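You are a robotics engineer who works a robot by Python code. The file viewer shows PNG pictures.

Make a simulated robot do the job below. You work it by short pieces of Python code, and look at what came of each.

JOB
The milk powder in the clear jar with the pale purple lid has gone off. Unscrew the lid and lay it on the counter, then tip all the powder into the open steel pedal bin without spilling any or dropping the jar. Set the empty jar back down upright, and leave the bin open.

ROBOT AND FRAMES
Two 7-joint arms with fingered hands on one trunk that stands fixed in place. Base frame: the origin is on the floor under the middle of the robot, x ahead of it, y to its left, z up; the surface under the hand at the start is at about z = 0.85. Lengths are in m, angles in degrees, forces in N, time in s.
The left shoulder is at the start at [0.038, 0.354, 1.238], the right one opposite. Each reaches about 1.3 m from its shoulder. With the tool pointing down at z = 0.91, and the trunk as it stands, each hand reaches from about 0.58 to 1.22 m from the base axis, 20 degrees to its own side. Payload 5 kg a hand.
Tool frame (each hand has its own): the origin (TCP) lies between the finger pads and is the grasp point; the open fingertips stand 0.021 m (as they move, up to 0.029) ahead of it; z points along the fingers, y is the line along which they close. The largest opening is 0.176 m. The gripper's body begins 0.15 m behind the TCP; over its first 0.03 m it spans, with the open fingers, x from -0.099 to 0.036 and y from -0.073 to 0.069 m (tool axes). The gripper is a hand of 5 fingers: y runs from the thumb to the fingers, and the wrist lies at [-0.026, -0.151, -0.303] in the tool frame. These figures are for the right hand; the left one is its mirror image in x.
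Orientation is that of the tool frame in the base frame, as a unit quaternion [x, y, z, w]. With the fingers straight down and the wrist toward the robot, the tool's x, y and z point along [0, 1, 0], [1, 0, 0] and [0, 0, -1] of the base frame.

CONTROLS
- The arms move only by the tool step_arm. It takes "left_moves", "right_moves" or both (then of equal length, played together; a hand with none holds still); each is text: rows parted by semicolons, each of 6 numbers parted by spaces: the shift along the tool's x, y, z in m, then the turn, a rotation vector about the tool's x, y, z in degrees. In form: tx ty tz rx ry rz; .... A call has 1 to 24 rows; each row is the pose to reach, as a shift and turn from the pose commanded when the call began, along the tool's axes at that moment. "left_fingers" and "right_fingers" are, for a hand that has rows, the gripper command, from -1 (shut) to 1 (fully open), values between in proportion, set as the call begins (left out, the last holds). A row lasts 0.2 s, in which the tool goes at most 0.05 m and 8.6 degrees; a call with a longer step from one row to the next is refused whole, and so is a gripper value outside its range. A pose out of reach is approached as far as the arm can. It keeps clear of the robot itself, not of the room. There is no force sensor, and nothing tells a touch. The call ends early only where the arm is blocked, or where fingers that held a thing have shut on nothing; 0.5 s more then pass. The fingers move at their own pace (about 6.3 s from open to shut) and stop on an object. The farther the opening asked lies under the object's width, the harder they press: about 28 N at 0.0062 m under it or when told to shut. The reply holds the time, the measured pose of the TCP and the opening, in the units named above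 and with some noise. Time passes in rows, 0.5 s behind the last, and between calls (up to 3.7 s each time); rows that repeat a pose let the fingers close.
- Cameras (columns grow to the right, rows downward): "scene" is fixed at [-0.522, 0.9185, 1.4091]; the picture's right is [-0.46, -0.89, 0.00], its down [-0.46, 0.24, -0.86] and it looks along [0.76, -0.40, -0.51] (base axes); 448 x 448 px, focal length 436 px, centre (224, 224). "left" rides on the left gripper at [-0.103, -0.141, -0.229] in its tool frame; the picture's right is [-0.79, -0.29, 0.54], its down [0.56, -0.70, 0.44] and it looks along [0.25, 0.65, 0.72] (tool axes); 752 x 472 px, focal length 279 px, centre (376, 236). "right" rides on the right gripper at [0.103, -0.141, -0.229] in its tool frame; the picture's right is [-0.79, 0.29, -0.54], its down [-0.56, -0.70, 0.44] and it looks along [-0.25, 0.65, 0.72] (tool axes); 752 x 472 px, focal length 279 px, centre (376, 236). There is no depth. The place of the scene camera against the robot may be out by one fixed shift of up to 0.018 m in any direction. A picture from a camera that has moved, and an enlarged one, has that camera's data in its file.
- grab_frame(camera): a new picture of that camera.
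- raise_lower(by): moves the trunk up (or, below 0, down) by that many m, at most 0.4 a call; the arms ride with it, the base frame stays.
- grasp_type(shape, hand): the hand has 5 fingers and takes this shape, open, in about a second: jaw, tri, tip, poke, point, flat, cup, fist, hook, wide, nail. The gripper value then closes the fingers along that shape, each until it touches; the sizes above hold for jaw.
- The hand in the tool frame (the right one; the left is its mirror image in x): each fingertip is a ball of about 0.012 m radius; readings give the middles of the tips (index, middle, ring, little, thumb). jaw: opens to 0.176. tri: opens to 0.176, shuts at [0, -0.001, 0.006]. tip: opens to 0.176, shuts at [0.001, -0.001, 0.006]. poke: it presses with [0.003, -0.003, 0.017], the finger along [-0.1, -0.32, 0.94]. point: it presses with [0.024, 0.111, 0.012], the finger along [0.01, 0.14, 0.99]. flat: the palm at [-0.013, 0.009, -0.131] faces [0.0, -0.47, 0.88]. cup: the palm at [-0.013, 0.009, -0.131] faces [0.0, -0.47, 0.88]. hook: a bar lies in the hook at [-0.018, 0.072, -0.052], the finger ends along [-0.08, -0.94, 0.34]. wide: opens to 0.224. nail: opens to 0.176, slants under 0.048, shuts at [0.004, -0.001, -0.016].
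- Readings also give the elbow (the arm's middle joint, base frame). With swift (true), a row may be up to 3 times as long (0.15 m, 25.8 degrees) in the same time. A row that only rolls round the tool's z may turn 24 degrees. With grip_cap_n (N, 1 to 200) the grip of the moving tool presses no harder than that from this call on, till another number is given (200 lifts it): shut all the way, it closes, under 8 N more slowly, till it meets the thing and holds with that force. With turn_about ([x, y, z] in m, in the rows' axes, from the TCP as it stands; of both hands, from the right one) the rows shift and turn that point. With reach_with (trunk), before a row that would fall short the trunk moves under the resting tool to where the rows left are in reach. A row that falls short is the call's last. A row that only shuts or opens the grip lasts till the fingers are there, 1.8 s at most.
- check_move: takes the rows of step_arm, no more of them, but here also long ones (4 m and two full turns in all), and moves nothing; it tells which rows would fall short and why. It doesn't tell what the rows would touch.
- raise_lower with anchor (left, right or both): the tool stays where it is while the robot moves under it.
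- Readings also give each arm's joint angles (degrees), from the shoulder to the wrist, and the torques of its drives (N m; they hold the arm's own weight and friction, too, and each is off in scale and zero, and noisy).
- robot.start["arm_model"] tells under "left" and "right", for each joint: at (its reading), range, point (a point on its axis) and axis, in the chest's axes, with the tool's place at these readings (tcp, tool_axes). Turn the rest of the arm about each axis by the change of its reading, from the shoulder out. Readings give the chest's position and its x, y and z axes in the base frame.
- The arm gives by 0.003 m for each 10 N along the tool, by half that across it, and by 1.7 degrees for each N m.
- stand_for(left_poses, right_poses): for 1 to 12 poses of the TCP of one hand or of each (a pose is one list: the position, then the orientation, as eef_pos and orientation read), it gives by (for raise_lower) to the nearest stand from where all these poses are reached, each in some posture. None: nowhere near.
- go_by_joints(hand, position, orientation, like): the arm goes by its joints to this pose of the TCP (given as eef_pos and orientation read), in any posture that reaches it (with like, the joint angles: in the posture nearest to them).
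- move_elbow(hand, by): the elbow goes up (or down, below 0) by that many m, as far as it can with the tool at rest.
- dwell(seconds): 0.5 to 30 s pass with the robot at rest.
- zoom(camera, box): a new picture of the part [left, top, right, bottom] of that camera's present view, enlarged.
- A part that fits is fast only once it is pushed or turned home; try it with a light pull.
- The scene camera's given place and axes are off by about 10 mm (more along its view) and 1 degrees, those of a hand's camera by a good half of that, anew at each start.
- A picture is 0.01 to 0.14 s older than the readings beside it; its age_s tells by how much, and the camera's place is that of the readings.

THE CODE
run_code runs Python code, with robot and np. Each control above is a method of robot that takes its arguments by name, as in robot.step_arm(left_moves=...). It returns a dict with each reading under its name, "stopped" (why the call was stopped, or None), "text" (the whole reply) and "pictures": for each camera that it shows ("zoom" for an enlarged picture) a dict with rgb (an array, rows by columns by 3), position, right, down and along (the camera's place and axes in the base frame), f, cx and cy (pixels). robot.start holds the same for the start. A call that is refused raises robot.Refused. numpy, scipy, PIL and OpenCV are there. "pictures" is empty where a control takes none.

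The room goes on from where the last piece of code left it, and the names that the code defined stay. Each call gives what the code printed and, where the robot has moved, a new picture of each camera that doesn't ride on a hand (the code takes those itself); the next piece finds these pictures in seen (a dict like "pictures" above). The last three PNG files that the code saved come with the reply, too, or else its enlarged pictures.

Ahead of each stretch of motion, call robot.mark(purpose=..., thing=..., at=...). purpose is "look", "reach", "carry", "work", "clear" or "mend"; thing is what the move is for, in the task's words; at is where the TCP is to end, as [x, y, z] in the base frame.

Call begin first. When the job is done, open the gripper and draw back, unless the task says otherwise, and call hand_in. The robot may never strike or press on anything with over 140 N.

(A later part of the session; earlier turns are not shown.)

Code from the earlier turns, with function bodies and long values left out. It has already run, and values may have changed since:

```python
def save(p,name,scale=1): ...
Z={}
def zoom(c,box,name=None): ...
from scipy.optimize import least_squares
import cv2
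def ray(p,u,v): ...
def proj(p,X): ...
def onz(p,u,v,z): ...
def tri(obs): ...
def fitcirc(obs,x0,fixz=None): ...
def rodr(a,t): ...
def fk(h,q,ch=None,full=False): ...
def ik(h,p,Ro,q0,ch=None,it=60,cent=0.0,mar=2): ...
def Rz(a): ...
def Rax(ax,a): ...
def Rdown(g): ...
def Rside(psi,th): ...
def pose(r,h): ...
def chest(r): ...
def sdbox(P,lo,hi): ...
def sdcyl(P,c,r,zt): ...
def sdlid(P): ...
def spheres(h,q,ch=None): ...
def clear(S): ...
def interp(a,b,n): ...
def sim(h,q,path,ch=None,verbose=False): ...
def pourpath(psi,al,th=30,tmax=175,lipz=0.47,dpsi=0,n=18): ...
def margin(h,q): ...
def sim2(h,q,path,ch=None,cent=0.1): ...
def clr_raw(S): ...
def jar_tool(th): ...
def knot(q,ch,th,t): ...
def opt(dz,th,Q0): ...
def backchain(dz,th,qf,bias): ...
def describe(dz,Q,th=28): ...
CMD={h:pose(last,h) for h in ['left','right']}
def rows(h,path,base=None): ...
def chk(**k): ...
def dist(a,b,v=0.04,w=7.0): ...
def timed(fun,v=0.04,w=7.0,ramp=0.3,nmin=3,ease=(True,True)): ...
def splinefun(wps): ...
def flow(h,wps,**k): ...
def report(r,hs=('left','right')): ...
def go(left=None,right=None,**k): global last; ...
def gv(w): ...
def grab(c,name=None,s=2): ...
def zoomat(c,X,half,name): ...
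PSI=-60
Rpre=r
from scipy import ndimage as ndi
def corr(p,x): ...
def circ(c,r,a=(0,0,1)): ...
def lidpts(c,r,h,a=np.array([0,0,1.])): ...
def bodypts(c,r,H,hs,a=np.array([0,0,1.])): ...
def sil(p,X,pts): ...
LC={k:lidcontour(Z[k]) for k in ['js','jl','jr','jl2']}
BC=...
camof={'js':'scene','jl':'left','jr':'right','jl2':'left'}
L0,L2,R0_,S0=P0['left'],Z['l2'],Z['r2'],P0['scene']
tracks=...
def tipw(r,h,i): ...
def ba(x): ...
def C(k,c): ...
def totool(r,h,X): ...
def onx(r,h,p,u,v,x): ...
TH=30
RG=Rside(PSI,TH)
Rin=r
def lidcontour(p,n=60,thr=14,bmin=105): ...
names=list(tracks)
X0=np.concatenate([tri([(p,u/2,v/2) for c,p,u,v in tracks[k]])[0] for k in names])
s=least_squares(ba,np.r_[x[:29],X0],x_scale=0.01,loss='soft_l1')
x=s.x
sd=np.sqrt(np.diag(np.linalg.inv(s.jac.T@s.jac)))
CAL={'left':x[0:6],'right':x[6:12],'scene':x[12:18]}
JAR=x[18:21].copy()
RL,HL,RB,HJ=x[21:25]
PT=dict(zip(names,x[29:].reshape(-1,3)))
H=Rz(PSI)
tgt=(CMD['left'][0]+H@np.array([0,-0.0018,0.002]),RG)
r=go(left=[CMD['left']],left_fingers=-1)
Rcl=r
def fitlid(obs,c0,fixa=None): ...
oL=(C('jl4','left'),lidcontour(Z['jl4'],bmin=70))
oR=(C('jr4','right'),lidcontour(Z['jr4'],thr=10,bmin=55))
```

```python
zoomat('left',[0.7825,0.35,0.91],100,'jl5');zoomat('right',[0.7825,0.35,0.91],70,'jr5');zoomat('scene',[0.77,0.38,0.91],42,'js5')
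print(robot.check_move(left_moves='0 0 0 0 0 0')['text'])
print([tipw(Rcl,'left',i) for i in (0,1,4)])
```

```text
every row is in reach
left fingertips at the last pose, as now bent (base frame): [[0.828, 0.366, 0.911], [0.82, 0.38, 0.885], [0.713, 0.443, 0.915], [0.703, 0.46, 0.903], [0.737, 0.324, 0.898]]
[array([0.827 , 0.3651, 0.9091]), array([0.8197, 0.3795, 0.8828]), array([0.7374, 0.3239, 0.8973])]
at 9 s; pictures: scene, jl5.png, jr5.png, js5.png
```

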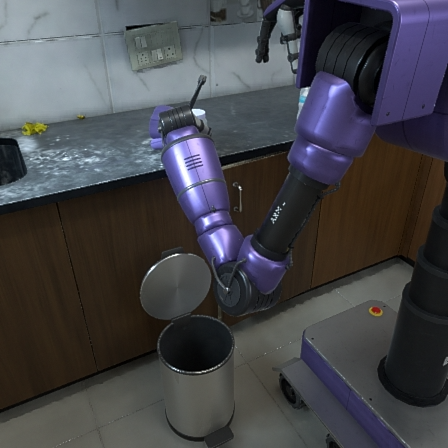

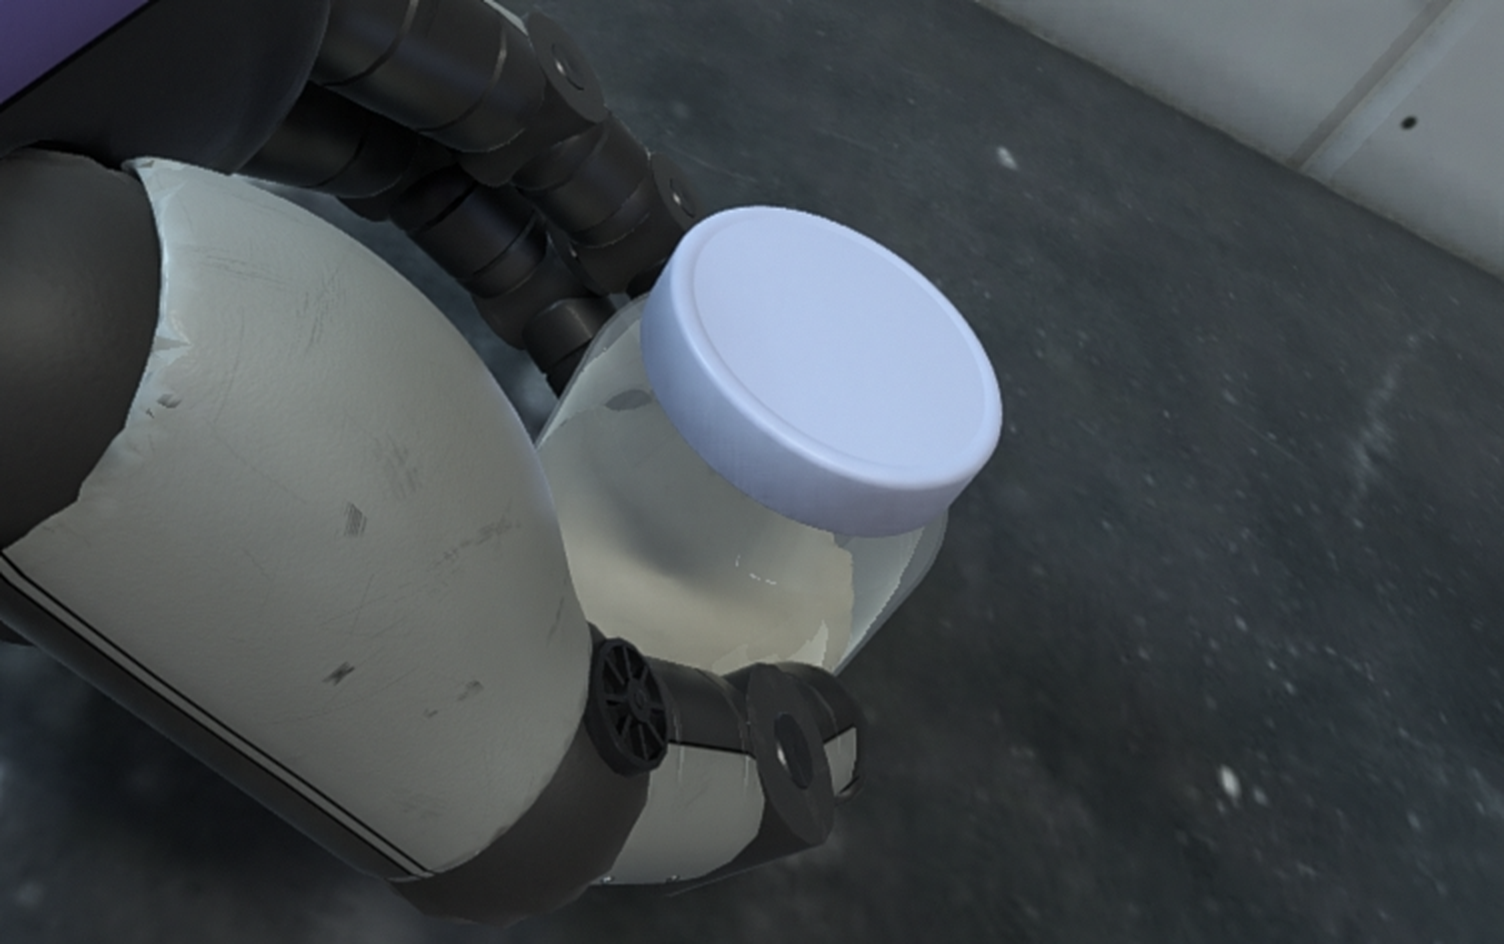

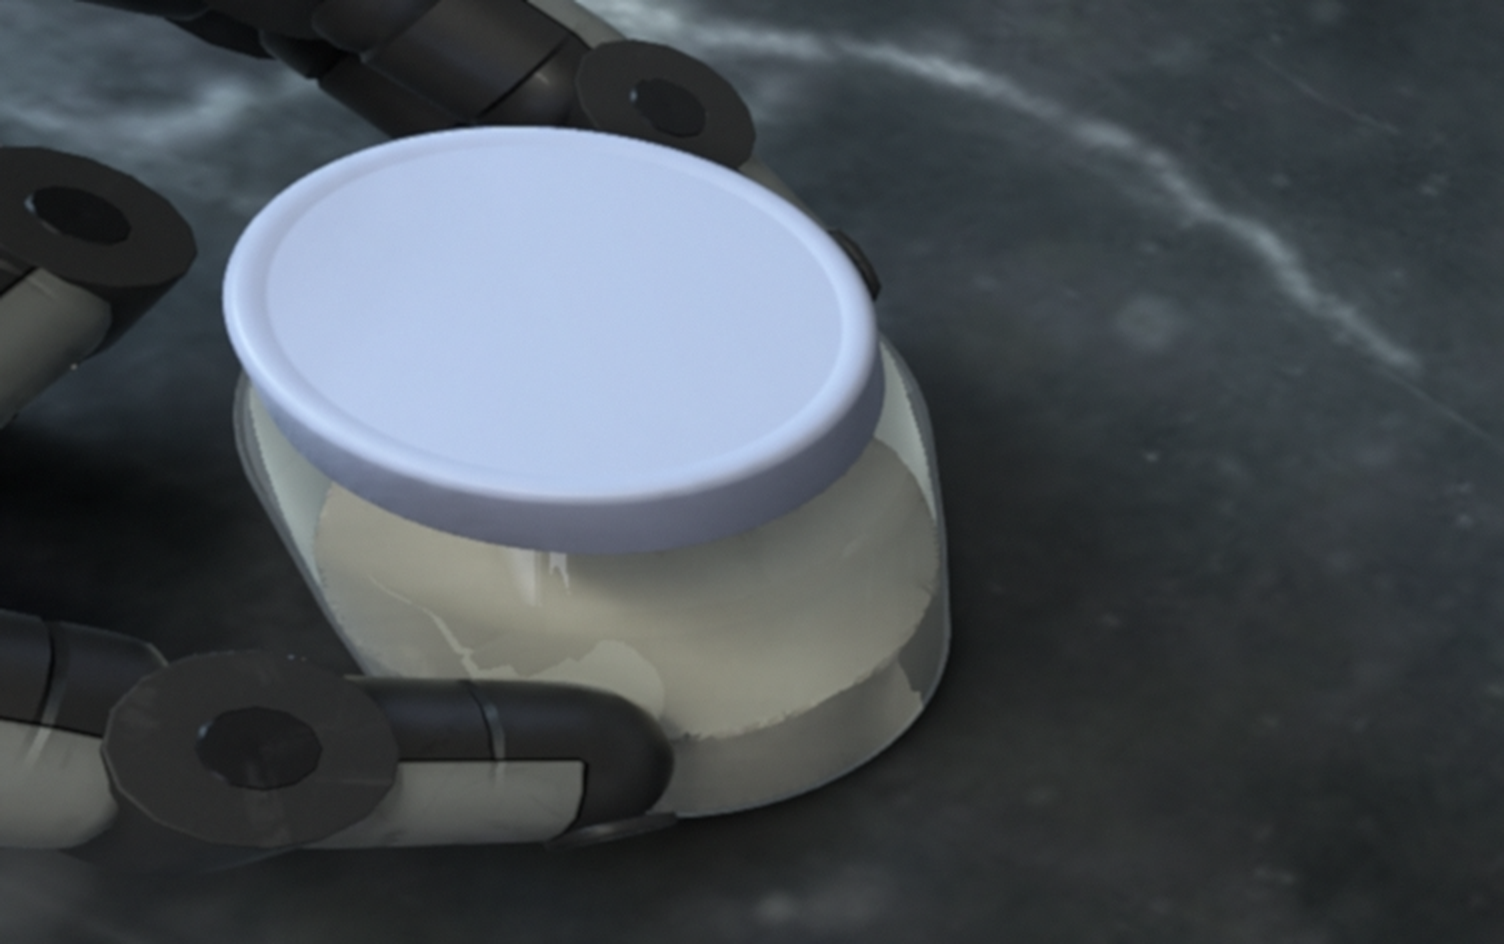

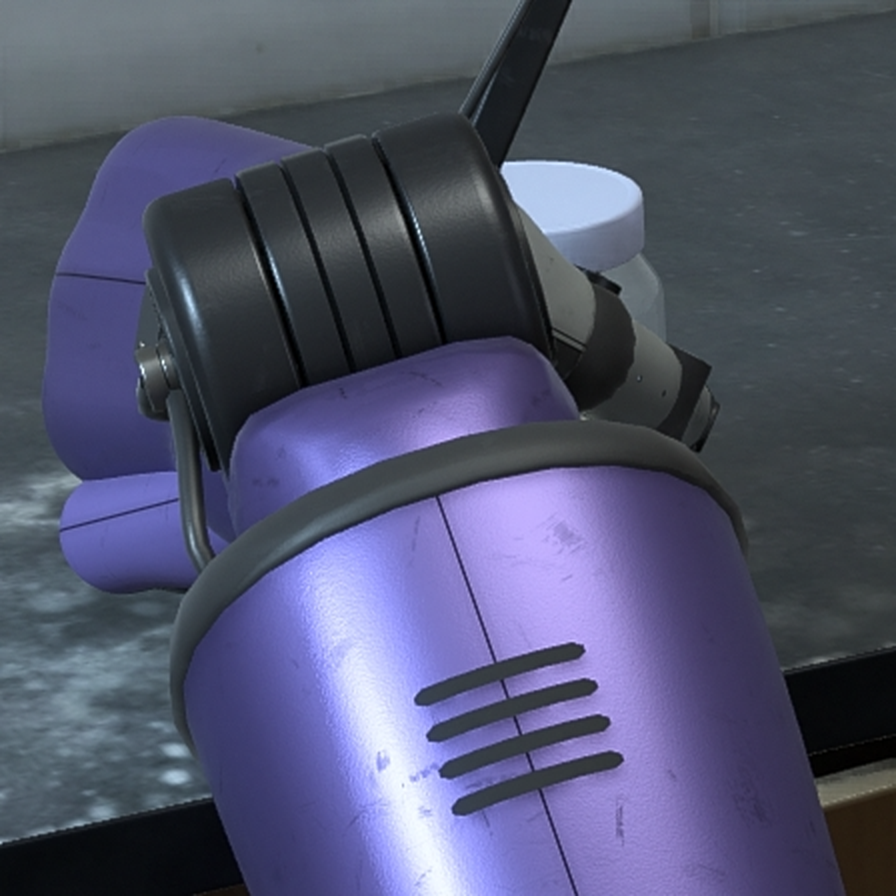

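```python
LT=totool(Rcl,'left',fitlid([oL,oR],JAR,fixa=np.array([0,0,1.]))[0]);print(LT)
def Lpose(top,psi): Ro=Rside(psi,TH);return (np.array(top)-Ro@LT,Ro)
def Rpose(top,g,dz=0): return (np.array(top)+[0,0,-0.001+dz],Rdown(g))
for c in [(0.70,0.07),(0.72,0.09),(0.68,0.05)]:
  T=np.array([*c,0.985])
  for g0,g1,p0,p1 in [(-100,170,-25,-110),(-90,170,-35,-110)]:
    Lp=[Lpose(T,p0),Lpose(T,p0)]+[Lpose(T,p0+(p1-p0)*t) for t in np.linspace(0,1,15)[1:]]
    Rp=[Rpose(T,g0,0.05),Rpose(T,g0)]+[Rpose(T,g0+(g1-g0)*t) for t in np.linspace(0,1,15)[1:]]
    print(c,g0,g1,p0,p1,chk(left_moves=rows('left',Lp),right_moves=rows('right',Rp)))
```

```text
[-0.0523 -0.0011 -0.0275]
(0.7, 0.07) -100 170 -25 -110 every row is in reach
(0.7, 0.07) -90 170 -35 -110 every row is in reach
(0.72, 0.09) -100 170 -25 -110 every row is in reach
(0.72, 0.09) -90 170 -35 -110 every row is in reach
(0.68, 0.05) -100 170 -25 -110 every row is in reach
(0.68, 0.05) -90 170 -35 -110 every row is in reach
at 9 s; pictures: scene
```

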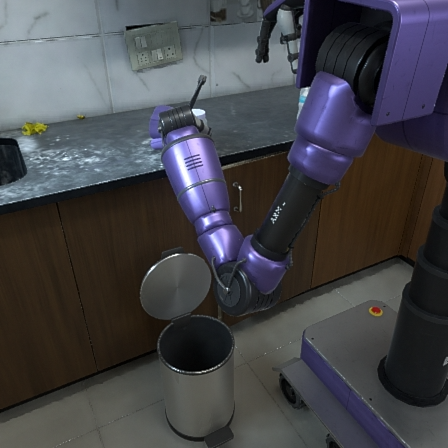

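```python
T=np.array([0.70,0.07,0.985]);G0,P0S=-100,-28
GRASP=CMD['left'];GRASPm=pose(Rcl,'left')
fl_=splinefun([CMD['left'],(CMD['left'][0]+[-0.002,-0.008,0.018],CMD['left'][1]),Lpose([0.74,0.21,0.993],-45),Lpose(T,P0S)])
fr_=splinefun([CMD['right'],Rpose(T,G0,0.048)])
n=22;Lp=timed(fl_,nmin=n);Rp=timed(fr_,nmin=n);print(len(Lp),len(Rp),[round(p[0][2],3) for p in Lp])
print(chk(left_moves=rows('left',Lp),right_moves=rows('right',Rp)))
robot.mark(purpose='carry',thing='clear jar',at=list(Lp[-1][0]))
r=go(left=Lp,right=Rp,right_fingers=gv(0.094));Rm=r
zoomat('left',T+[0,0,-0.01],100,'jl6');zoomat('right',T,100,'jr6');grab('right','r6')
```

```text
22 22 [np.float64(0.904), np.float64(0.911), np.float64(0.919), np.float64(0.929), np.float64(0.937), np.float64(0.941), np.float64(0.943), np.float64(0.942), np.float64(0.941), np.float64(0.938), np.float64(0.935), np.float64(0.933), np.float64(0.931), np.float64(0.929), np.float64(0.928), np.float64(0.927), np.float64(0.926), np.float64(0.926), np.float64(0.926), np.float64(0.926), np.float64(0.926), np.float64(0.926)]
every row is in reach
t 14.9 stopped None chest [0.0357, -0.0003, 1.2387]
left [0.6971 0.0717 0.9247] err [-0.0013 -0.0003 -0.0012] [-0.17  0.04 -0.17] w 0.0725 q [19.8, 6.3, -49.1, 130.4, -41.9, -96.2, 115.8] el [0.1969, 0.3828, 0.7653]
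   tips [[-0.0159, 0.047, 0.007], [0.0144, 0.0476, 0.0064], [-0.0013, -0.0519, 0.0047]] tq [47.52, -15.83, 8.35, 31.73, -6.11, 6.11, -0.3]
right [0.6975 0.0699 1.03  ] err [-0.0025 -0.0001 -0.002 ] [-0.02 -0.23  0.36] w 0.0942 q [117.1, -15.4, -111.4, 60.1, 114.5, -114.9, 166.9] el [0.4794, -0.1887, 1.4099]
   tips [[0.0157, 0.0601, 0.0069], [-0.0162, 0.059, 0.0064], [-0.0003, -0.0611, 0.0052]] tq [69.51, 15.87, 17.15, -13.27, -1.47, -4.91, 0.5]
at 15 s; pictures: scene, jl6.png, jr6.png, r6.png
```

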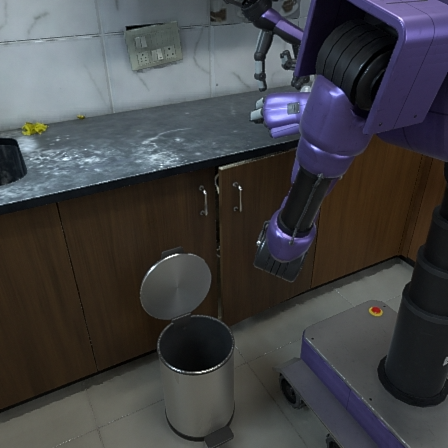

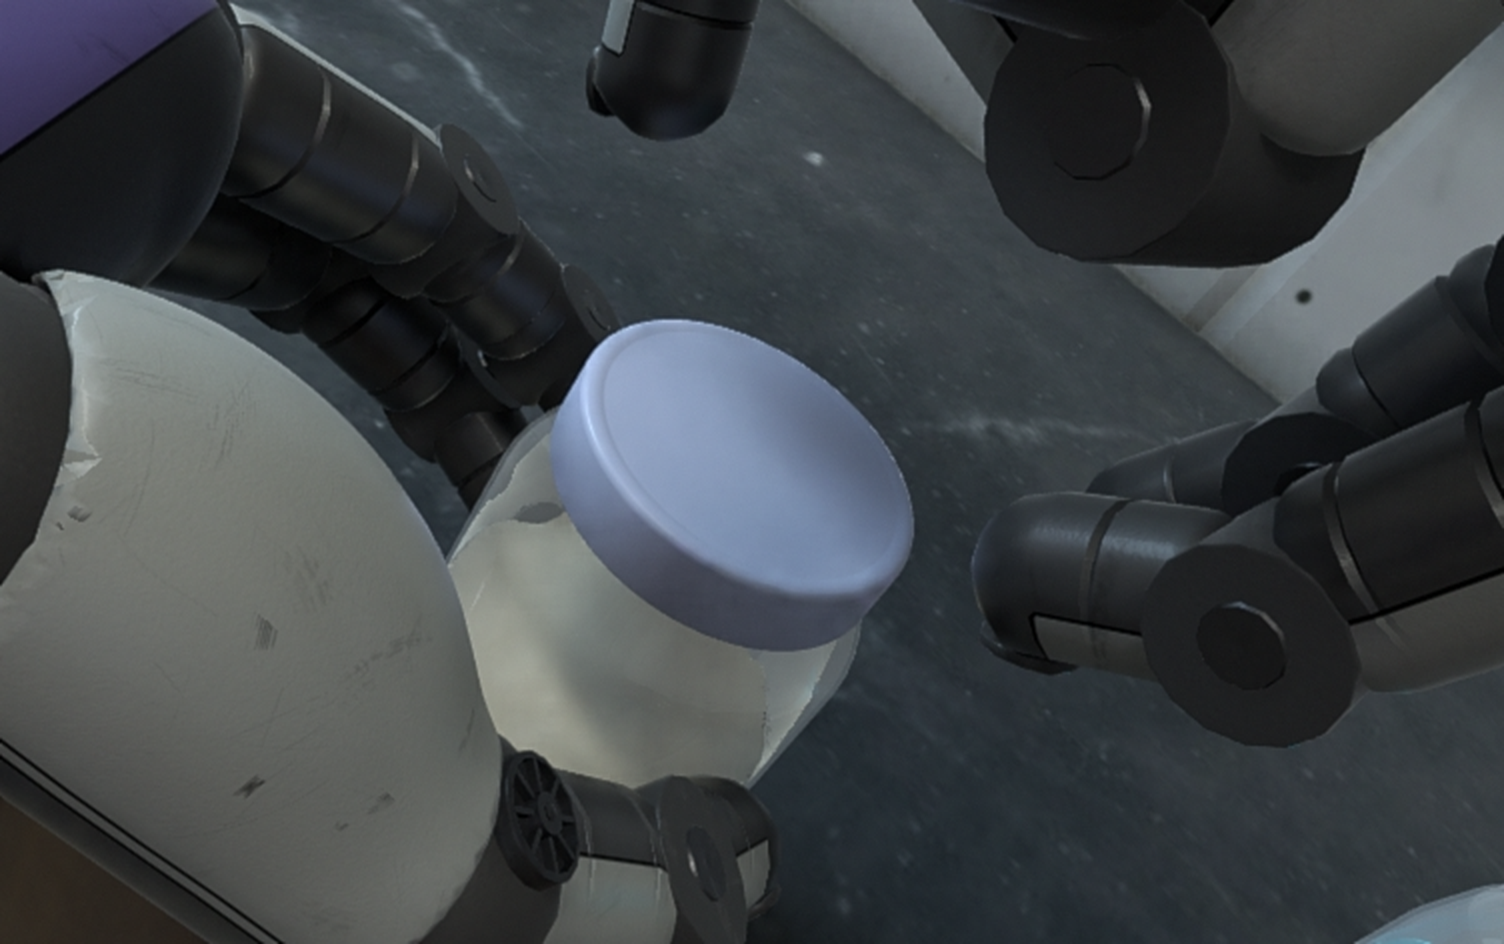

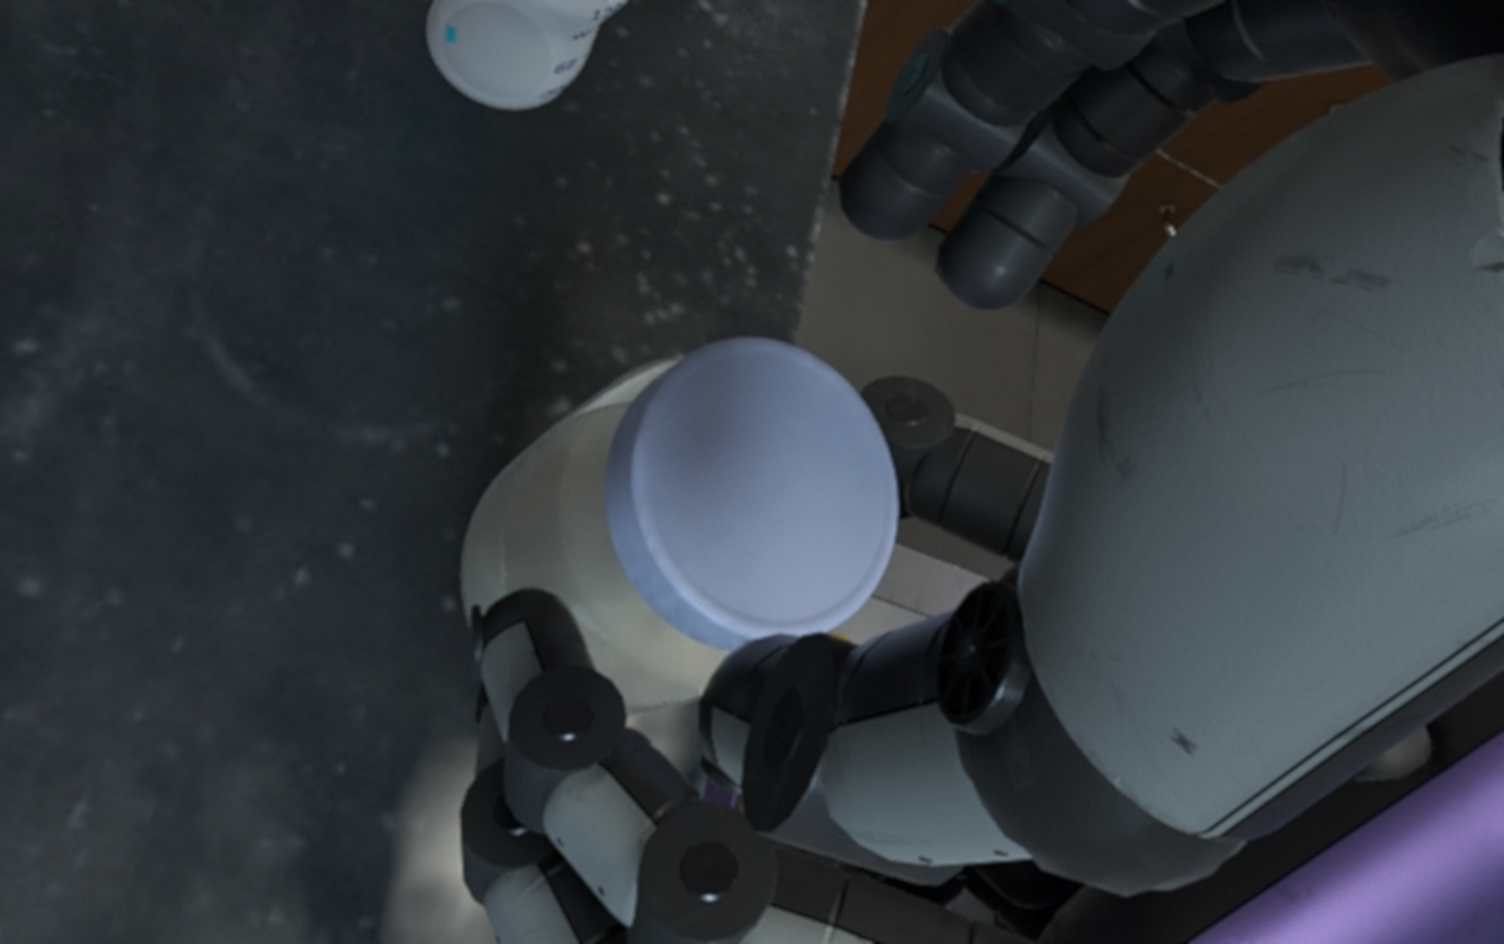

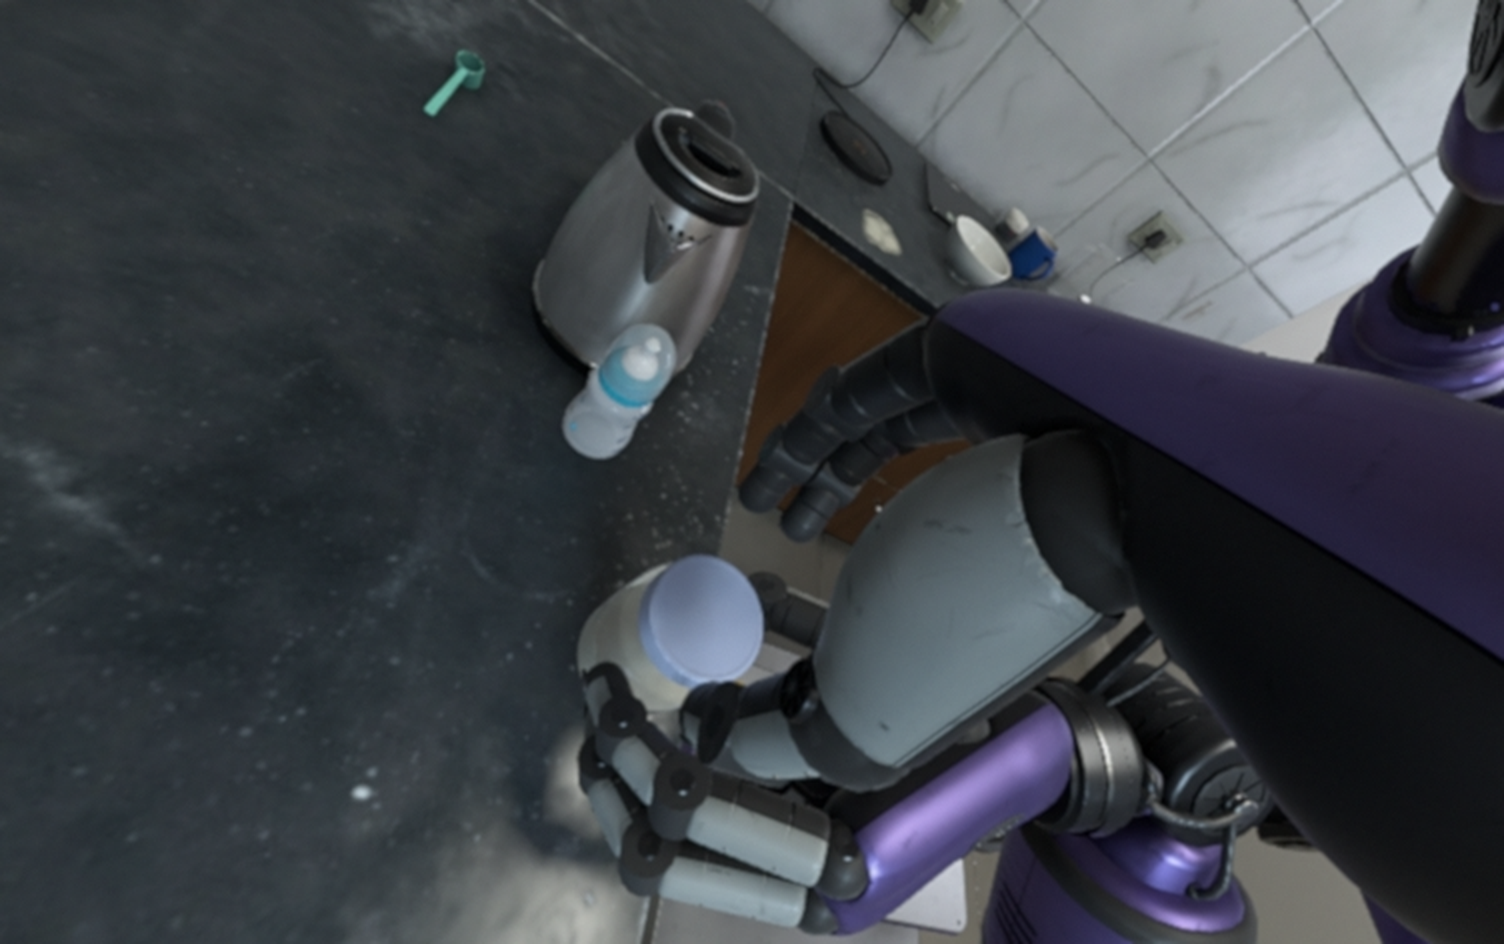

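```python
def lidc(p,X,n=70,thr=11,bmin=55):
    im=cv2.GaussianBlur(p['rgb'].astype(np.float32),(0,0),0.8)
    m=((im[...,2]-im[...,1])>thr)&(im[...,2]>bmin)
    m=ndi.binary_opening(ndi.binary_fill_holes(m),iterations=4)
    lab,k=ndi.label(m);u,v=proj(p,X)[0];m=lab==lab[int(v),int(u)]
    c=max(cv2.findContours(m.astype(np.uint8),cv2.RETR_EXTERNAL,cv2.CHAIN_APPROX_NONE)[0],key=len)[:,0,:]+0.5
    return c[np.linspace(0,len(c)-1,n).astype(int)]
pl,pr=C('jl6','left'),C('jr6','right')
o1=(pl,lidc(pl,T));o2=(pr,lidc(pr,T));o2=(pr,o2[1][~((o2[1][:,1]>312)&(o2[1][:,0]>360))])
F=fitlid([o1,o2],T);print(F,fitlid([o1],T),fitlid([o2],T),fitlid([o1,o2],T,np.array([0,0,1.])))
pL,RLm=pose(Rm,'left');print('pred',pL+RLm@LT,'in tool',totool(Rm,'left',fitlid([o1],T)[0]))
for n,o in {'Lpip':[(pl,480,178),(pr,708,869)],'Ldip':[(pl,592,305),(pr,567,717)],'LtIP':[(pl,706,865),(pr,907,408)],'Rthumb':[(pl,668,78),(pr,765,700)],'Rmid':[(pl,1052,570),(pr,990,262)]}.items():
    X,e=tri([(p,u/2,v/2) for p,u,v in o]);d=X-F[0];print(n,X,round(e[0],4),'radial',np.hypot(d[0],d[1]).round(4),'h',d[2].round(4),'head',np.degrees(np.arctan2(d[1],d[0])).round())
print([tipw(Rm,'right',i) for i in (0,1,4)]);print(proj(pl,[tipw(Rm,'right',i) for i in (0,1,4)])*2,proj(pr,[tipw(Rm,'right',i) for i in (0,1,4)])*2)
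print('R mid dip',onx(Rm,'right',pl,1240/2,645/2,-0.029),'R little dip',onx(Rm,'right',pl,1098/2,120/2,-0.08))
p6=C('r6','right');print('bottle',onz(p6,598/2,425/2,0.853),tri([(p6,653/2,345/2),(C('bb','left'),1400/2,600/2)]))
```

```text
(array([0.6966, 0.0699, 0.9861]), array([1.16, 0.9 ]), np.float64(1.37)) (array([0.6986, 0.0704, 0.9846]), array([0.6 , 1.05]), np.float64(0.62)) (array([0.6938, 0.0677, 0.9804]), array([1.29, 2.16]), np.float64(0.57)) (array([0.6964, 0.0697, 0.9861]), array([0., 0.]), np.float64(1.55))
pred [0.6987 0.0698 0.9838] in tool [-0.0529 -0.0007 -0.0283]
Lpip [0.6939 0.1499 0.9864] 0.0001 radial 0.08 h 0.0003 head 92.0
Ldip [0.7219 0.1262 0.9625] 0.0004 radial 0.0617 h -0.0236 head 66.0
LtIP [0.6463 0.0212 0.9558] 0.0 radial 0.0701 h -0.0304 head -136.0
Rthumb [0.7076 0.1279 1.0256] 0.0009 radial 0.059 h 0.0395 head 79.0
Rmid [0.6705 0.0154 1.0263] 0.0002 radial 0.0604 h 0.0401 head -116.0
[array([0.7029, 0.008 , 1.0231]), array([0.6717, 0.0144, 1.0235]), array([0.7075, 0.1302, 1.0248])]
[[1153.5467  541.3606]
 [1050.3842  583.978 ]
 [ 661.9456   76.7949]] [[876.597  188.2692]
 [979.7159 262.2529]
 [761.9808 718.9603]]
R mid dip [-0.029   0.0815 -0.016 ] R little dip [-0.08    0.0465 -0.0684]
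bottle [ 0.7765 -0.1142  0.853 ] (array([ 0.7779, -0.1033,  0.9768]), [np.float64(0.0008931896084180747), np.float64(0.0008931896084178768)])
at 15 s; pictures: none, as the robot has not moved
```

```python
RT=np.array([0,0.0014,0.001])
def Rpose(top,g,dz=0): Ro=Rdown(g);return (np.array(top)+[0,0,dz]-Ro@RT,Ro)
TR=np.array([0.7003,0.0697,0.9858]);G0,P0S=-84,-46
fr_=splinefun([CMD['right'],Rpose(TR,G0-2,0.022),Rpose(TR,G0)])
fl_=splinefun([CMD['left'],Lpose(T,P0S)])
Rp=timed(fr_,v=0.01,nmin=11);Lp=timed(fl_,nmin=7);print(len(Rp),len(Lp),[round(p[0][2],3) for p in Rp])
print(chk(left_moves=rows('left',Lp+[Lp[-1]]*(len(Rp)-len(Lp))),right_moves=rows('right',Rp)))
robot.mark(purpose='reach',thing='pale purple lid',at=list(Rp[-1][0]))
r=go(left=Lp,right=Rp,right_fingers=gv(0.081));Rm=r
zoomat('left',T+[0,0,-0.005],90,'jl7');zoomat('right',T,90,'jr7')
```

```text
11 7 [np.float64(1.032), np.float64(1.031), np.float64(1.029), np.float64(1.023), np.float64(1.016), np.float64(1.01), np.float64(1.004), np.float64(0.998), np.float64(0.992), np.float64(0.989), np.float64(0.987)]
every row is in reach
t 18.1 stopped None chest [0.0359, -0.0004, 1.2393]
left [0.6989 0.0727 0.9247] err [-0.0002  0.0003 -0.0012] [0.26 0.07 0.16] w 0.0725 q [19.6, 17.3, -42.5, 135.6, -20.1, -83.2, 110.1] el [0.1937, 0.4795, 0.7786]
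   tips [[-0.0161, 0.0477, 0.0067], [0.0152, 0.0468, 0.0053], [-0.0018, -0.0519, 0.0049]] tq [49.06, -9.01, 14.18, 34.13, -5.84, 6.46, -0.31]
right [0.7    0.0711 0.9851] err [-0.0002  0.     -0.0017] [ 0.01 -0.11 -0.27] w 0.0804 q [109.8, -11.5, -103.5, 69.3, 97.6, -115.4, 159.9] el [0.5017, -0.2181, 1.3604]
   tips [[0.0152, 0.0529, 0.0066], [-0.0152, 0.0535, 0.0071], [-0.0005, -0.0542, 0.0048]] tq [71.58, 10.43, 23.81, -7.96, -2.1, -4.67, 0.47]
at 18 s; pictures: scene, jl7.png, jr7.png
```

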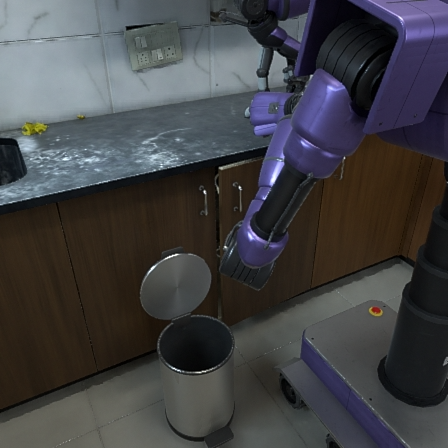

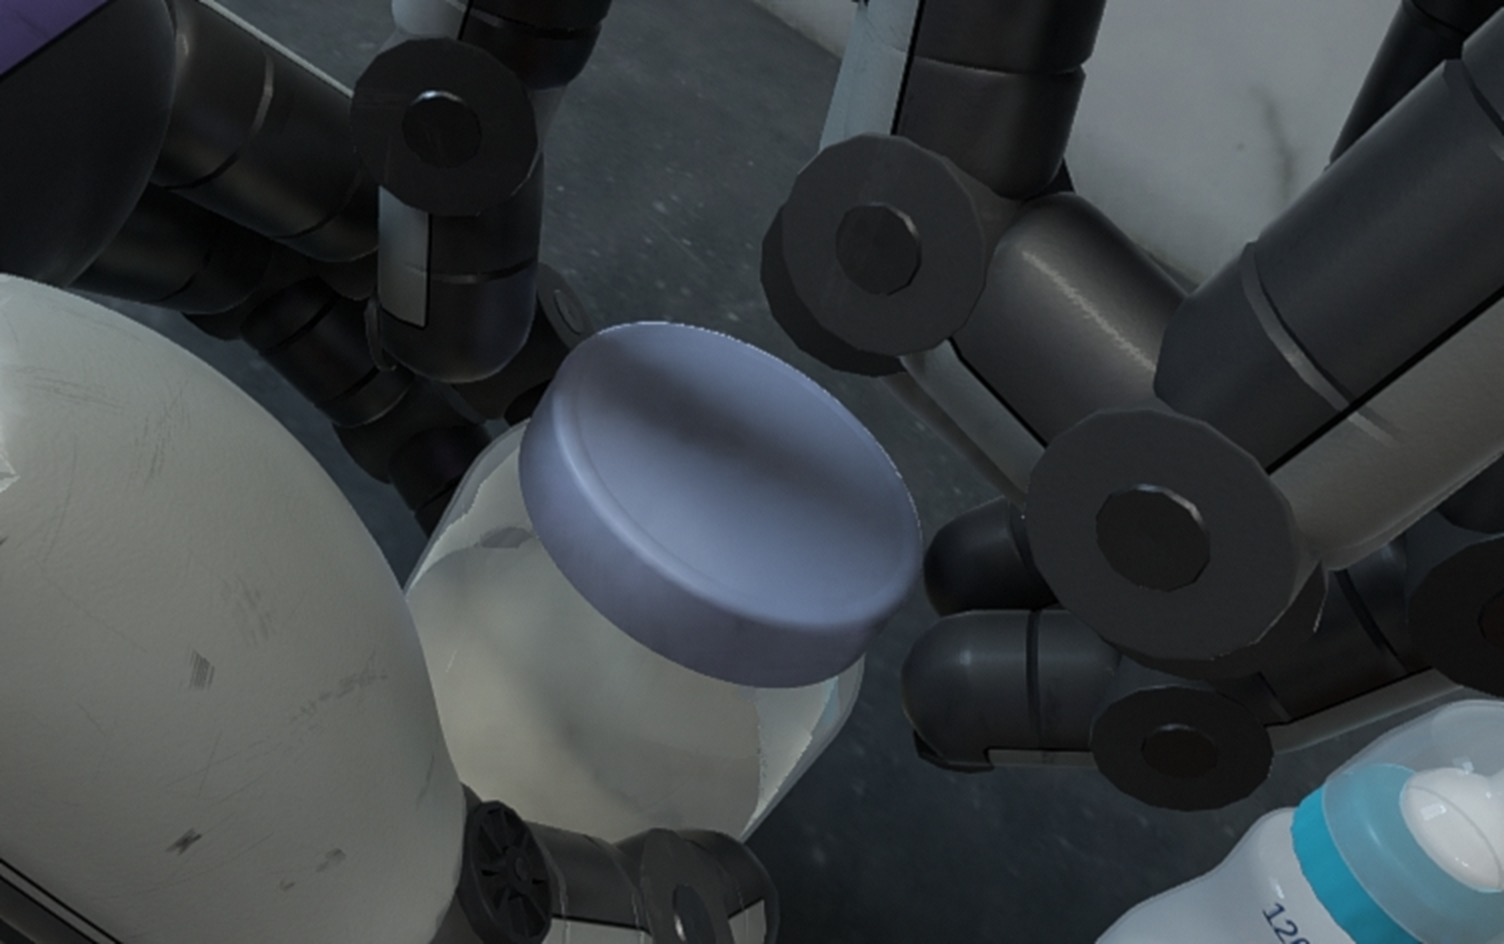

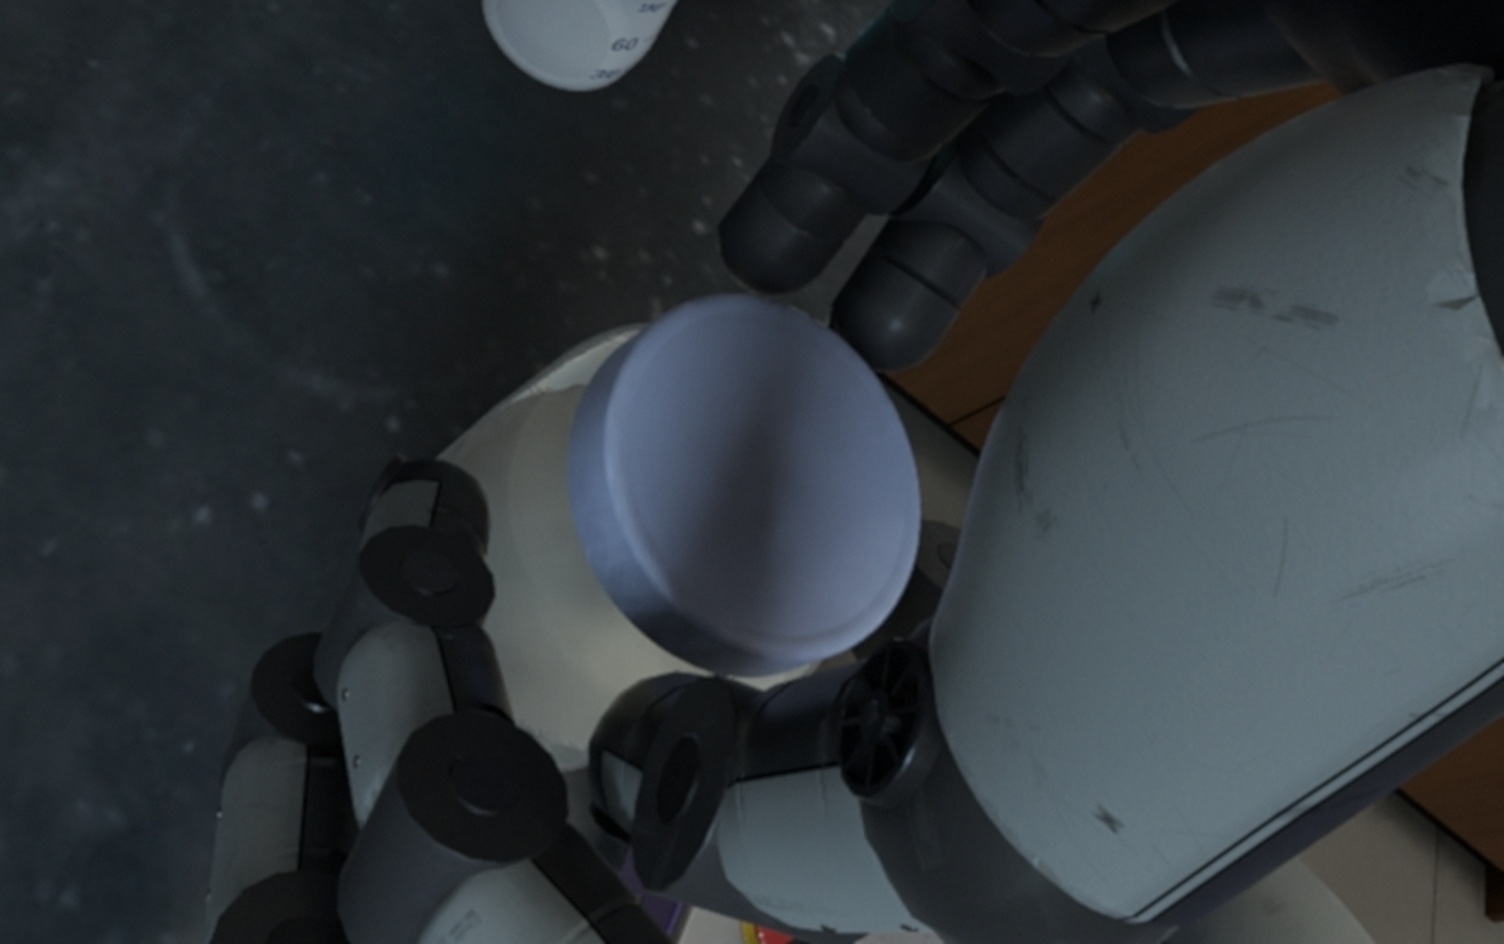

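```python
pl,pr=C('jl7','left'),C('jr7','right')
cl=np.array([(650,321),(720,332),(800,376),(870,436),(910,495),(921,550),(905,600),(865,655),(830,678),(775,688),(700,672),(620,627),(555,560),(519,470),(530,415),(565,362),(600,332)])/2
cr=np.array([(735,293),(800,308),(860,352),(905,425),(921,505),(908,580),(870,637),(820,663),(755,675),(700,666),(640,630),(595,570),(569,480),(578,410),(605,360),(650,322),(690,300)])/2
tips={0:((985,560),(779,236)),1:((972,685),(890,312)),4:((455,305),(662,748))}
def res(v):
    p2=corr(Z['jr7'],CAL['right']+np.r_[v[5:8],0,0,0]);p1=corr(Z['jl7'],CAL['left']+np.r_[v[8:11],0,0,0]);a=np.array([v[3],v[4],1]);a/=np.linalg.norm(a)
    o=list(sil(p1,lidpts(v[:3],v[11],HL,a),cl)/0.002)+list(sil(p2,lidpts(v[:3],v[11],HL,a),cr)/0.002)
    for i,(a1,a2) in tips.items():
        X=tipw(Rm,'right',i);o+=list((proj(p1,X)[0]-np.array(a1)/2)/p1['f']/0.004)+list((proj(p2,X)[0]-np.array(a2)/2)/p2['f']/0.004)
    return np.r_[o,v[5:11]/0.01]
s=least_squares(res,np.r_[T,np.zeros(8),RL],x_scale=0.01);v=s.x;print(v,np.degrees(v[3:5]),s.cost,np.abs(s.fun).max())
print('lid in right tool',totool(Rm,'right',v[:3]),'in left tool',totool(Rm,'left',v[:3]))
for i,(a1,a2) in tips.items():
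    d=tri([(pl,a1[0]/2,a1[1]/2),(pr,a2[0]/2,a2[1]/2)])[0]-fitlid([(pl,cl),(pr,cr)],T)[0];print(i,d,np.hypot(*d[:2]))
```

```text
[ 0.6996  0.0679  0.9829  0.0073 -0.0065 -0.0063 -0.0092 -0.0099 -0.0045  0.0027  0.0041  0.0358] [ 0.4158 -0.3735] 7.84143245497525 1.6298485562111673
lid in right tool [-0.0007  0.0032  0.0022] in left tool [-0.0523 -0.0027 -0.0259]
0 [ 0.0198 -0.0464 -0.002 ] 0.05039582553400993
1 [-0.0108 -0.0512 -0.0037] 0.05230035097227153
4 [-0.0049  0.056  -0.0036] 0.05617673016165947
at 18 s; pictures: none, as the robot has not moved
```

```python
TR=TR+Rdown(G0)@np.array([-0.0005,0.0015,0.0018])
tgt=Rpose(TR,G0)
robot.mark(purpose='reach',thing='pale purple lid',at=list(tgt[0]))
r=go(right=[tgt]*4,right_fingers=-1);Rm=r;report(r,['left'])
BOXL=[282,222,568,402];BOXR=[218,208,504,388]
def zb(c,name,box=None):
    p=robot.zoom(camera=c,box=box or (BOXL if c=='left' else BOXR))['pictures']['zoom'];Z[name]=p;save(p,name+'.png',2);return p
zb('left','jl8');zb('right','jr8')
```

```text
t 19.4 stopped None chest [0.0358, -0.0002, 1.2393]
right [0.6988 0.0694 0.9839] err [-0.001  -0.0001 -0.0011] [ 0.01 -0.11  0.19] w 0.0623 q [109.7, -11.3, -103.5, 69.8, 97.3, -115.1, 159.7] el [0.5042, -0.2232, 1.3594]
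   tips [[0.0148, 0.0434, 0.0072], [-0.0155, 0.0427, 0.0076], [-0.0003, -0.0451, 0.0051]] tq [70.54, 8.97, 23.57, -7.86, -1.89, -5.21, 0.28]
t 19.4 stopped None chest [0.0358, -0.0002, 1.2393]
left [0.6979 0.0724 0.9246] err [-0.0012 -0.     -0.0013] [0.26 0.07 0.16] w 0.0723 q [19.6, 17.3, -42.5, 135.6, -20.1, -83.3, 110.1] el [0.1937, 0.4795, 0.7786]
   tips [[-0.0165, 0.0477, 0.0071], [0.0152, 0.0468, 0.0053], [-0.001, -0.0518, 0.0046]] tq [48.66, -8.61, 13.61, 32.03, -5.96, 6.14, -0.19]
at 19 s; pictures: scene, jl8.png, jr8.png
```

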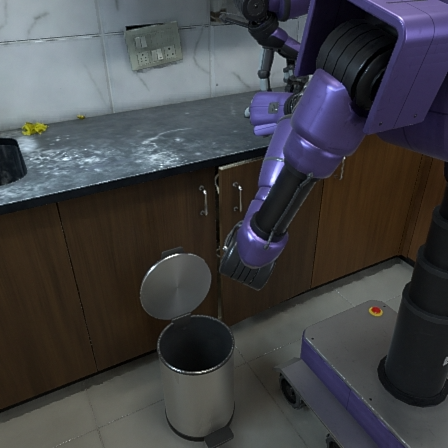

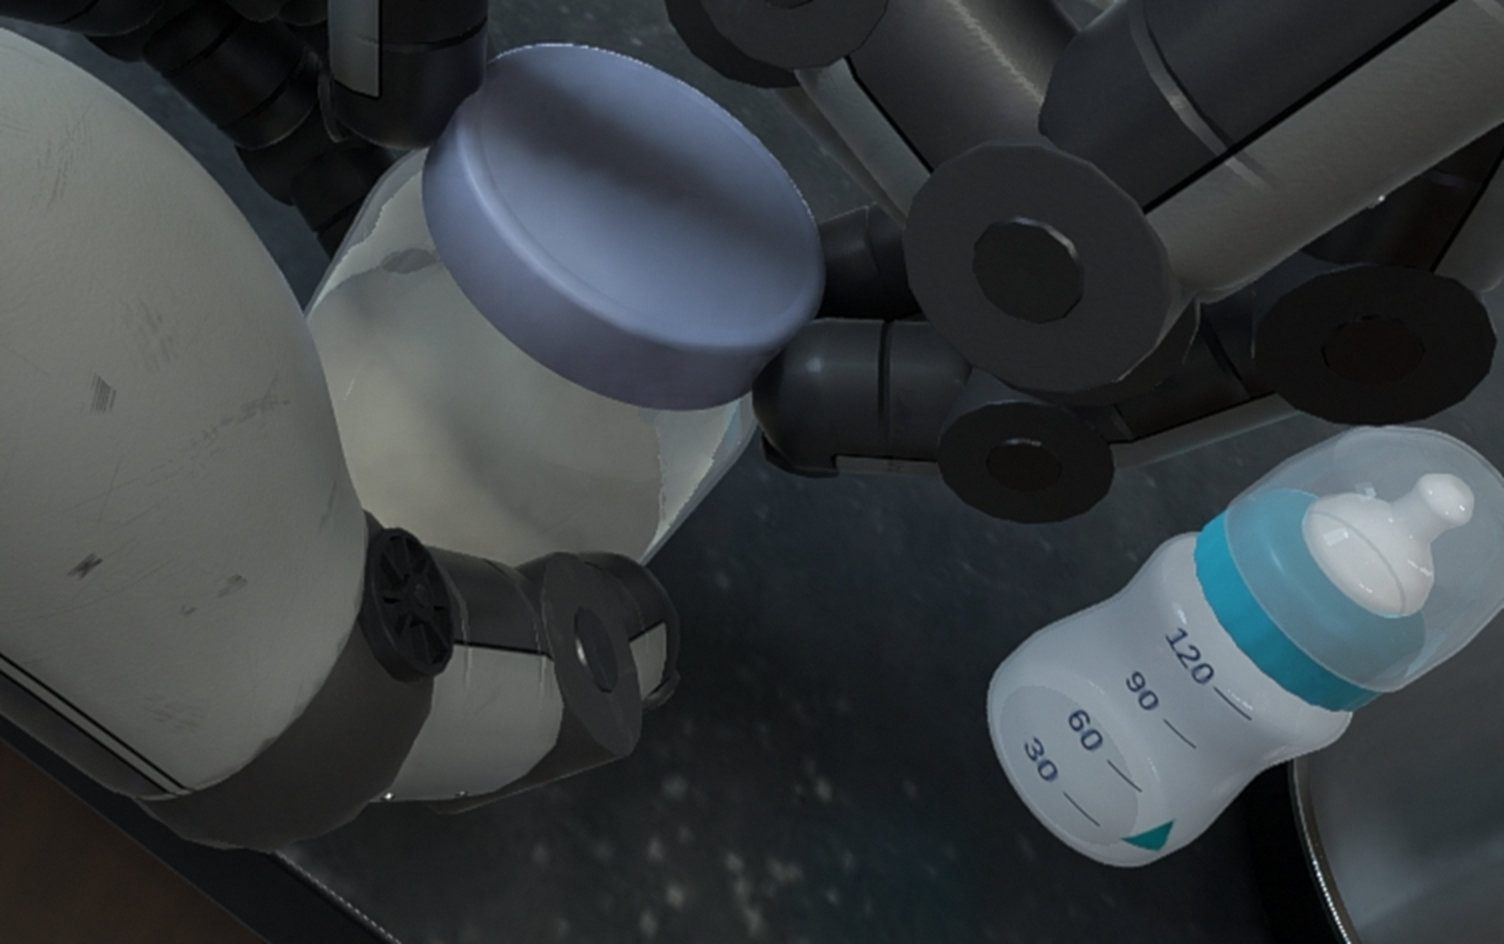

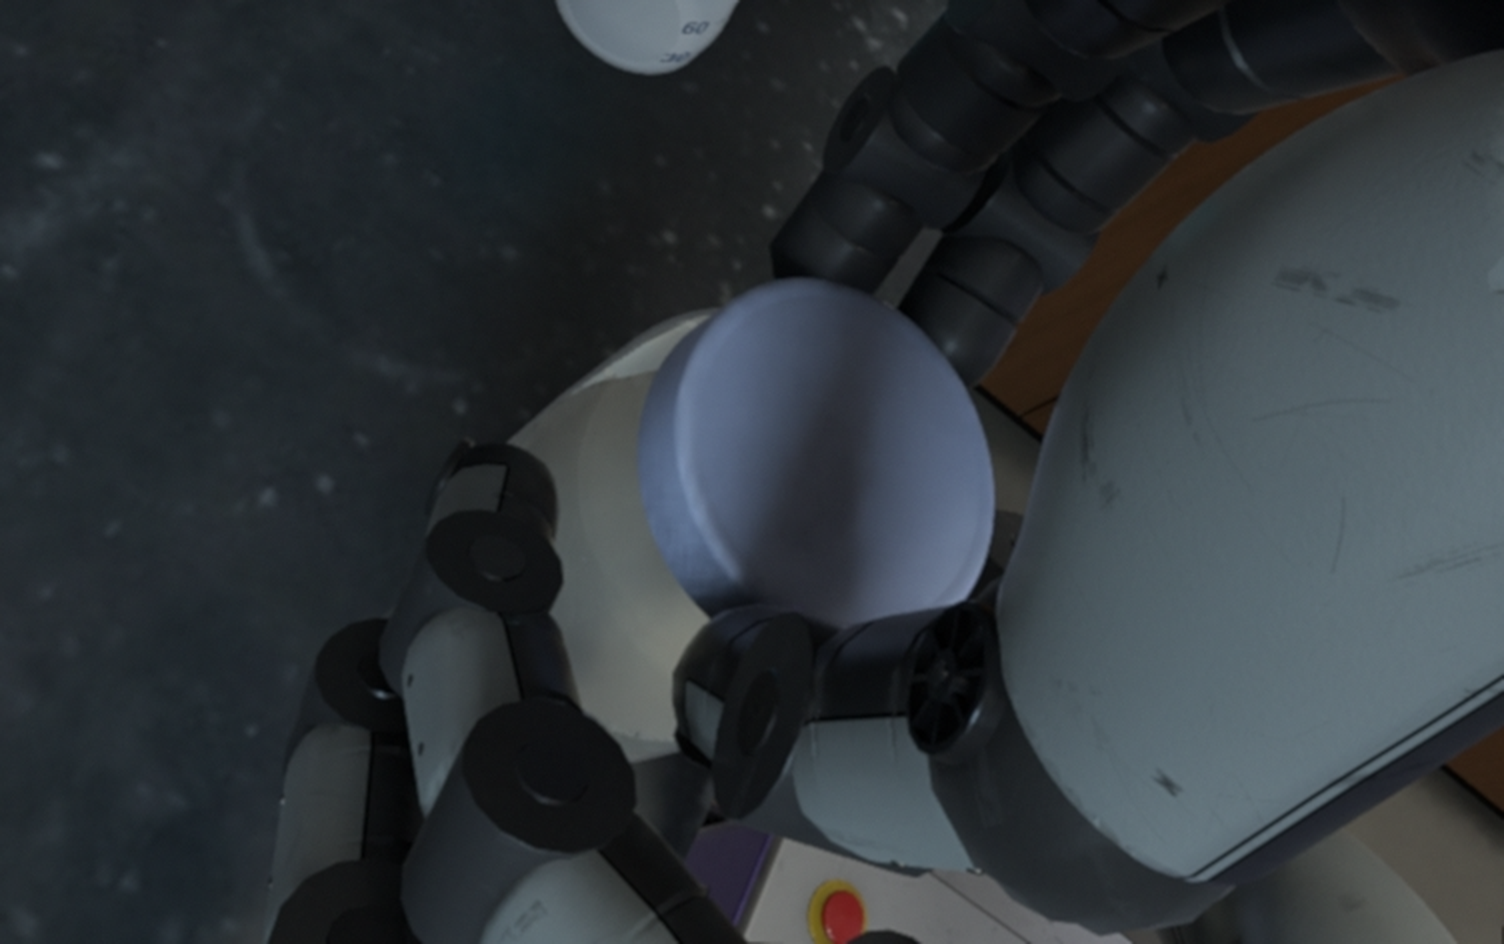

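```python
TW=dict(g=G0,p=P0S,dz=0.0)
def twist(g1,p1,dz1,w=7,dxy=(0,0),dry=False):
    global TR
    g0,p0,z0=TW['g'],TW['p'],TW['dz'];d=np.array([*dxy,0])
    us=[]
    def fr(u): return Rpose(TR+d*u,g0+(g1-g0)*u,z0+(dz1-z0)*u)+(u,)
    Rp=timed(fr,w=w,ramp=0.2);Lp=[Lpose(T,p0+(p1-p0)*a[2]) for a in Rp];Rp=[a[:2] for a in Rp]
    c=chk(left_moves=rows('left',Lp),right_moves=rows('right',Rp));print(len(Rp),c)
    if dry or 'every row' not in c: return
    robot.mark(purpose='work',thing='pale purple lid',at=list(Rp[-1][0]))
    r=go(left=Lp,right=Rp);TW.update(g=g1,p=p1,dz=dz1);TR=TR+d;return r
r=twist(-20,-62,0.0008,w=6);Rt1=r
zb('left','jl9');zb('right','jr9');grab('right','r9')
```

```text
13 every row is in reach
t 22.5 stopped None chest [0.0359, -0.0003, 1.2391]
left [0.6996 0.0724 0.9257] err [-0.0002 -0.0002 -0.0002] [0.09 0.06 0.05] w 0.0707 q [22.3, 28.9, -37.3, 135.1, 3.1, -68.7, 104.9] el [0.206, 0.5737, 0.8219]
   tips [[-0.0142, 0.0467, 0.0071], [0.0152, 0.0468, 0.0053], [0.0001, -0.0517, 0.0048]] tq [52.94, -3.58, 20.27, 31.91, -5.12, 7.14, -0.29]
right [0.6979 0.0679 0.9841] err [-0.0007 -0.0007 -0.0017] [-0.06 -0.32  0.05] w 0.0587 q [111.3, 4.6, -100.6, 101.1, 70.7, -94.1, 116.0] el [0.5166, -0.3579, 1.3803]
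   tips [[0.0164, 0.0418, 0.0069], [-0.0161, 0.0423, 0.0075], [-0.0005, -0.0453, 0.0049]] tq [69.08, 5.07, 30.56, -6.35, -4.43, -1.81, 0.33]
at 22 s; pictures: scene, jl9.png, jr9.png, r9.png
```

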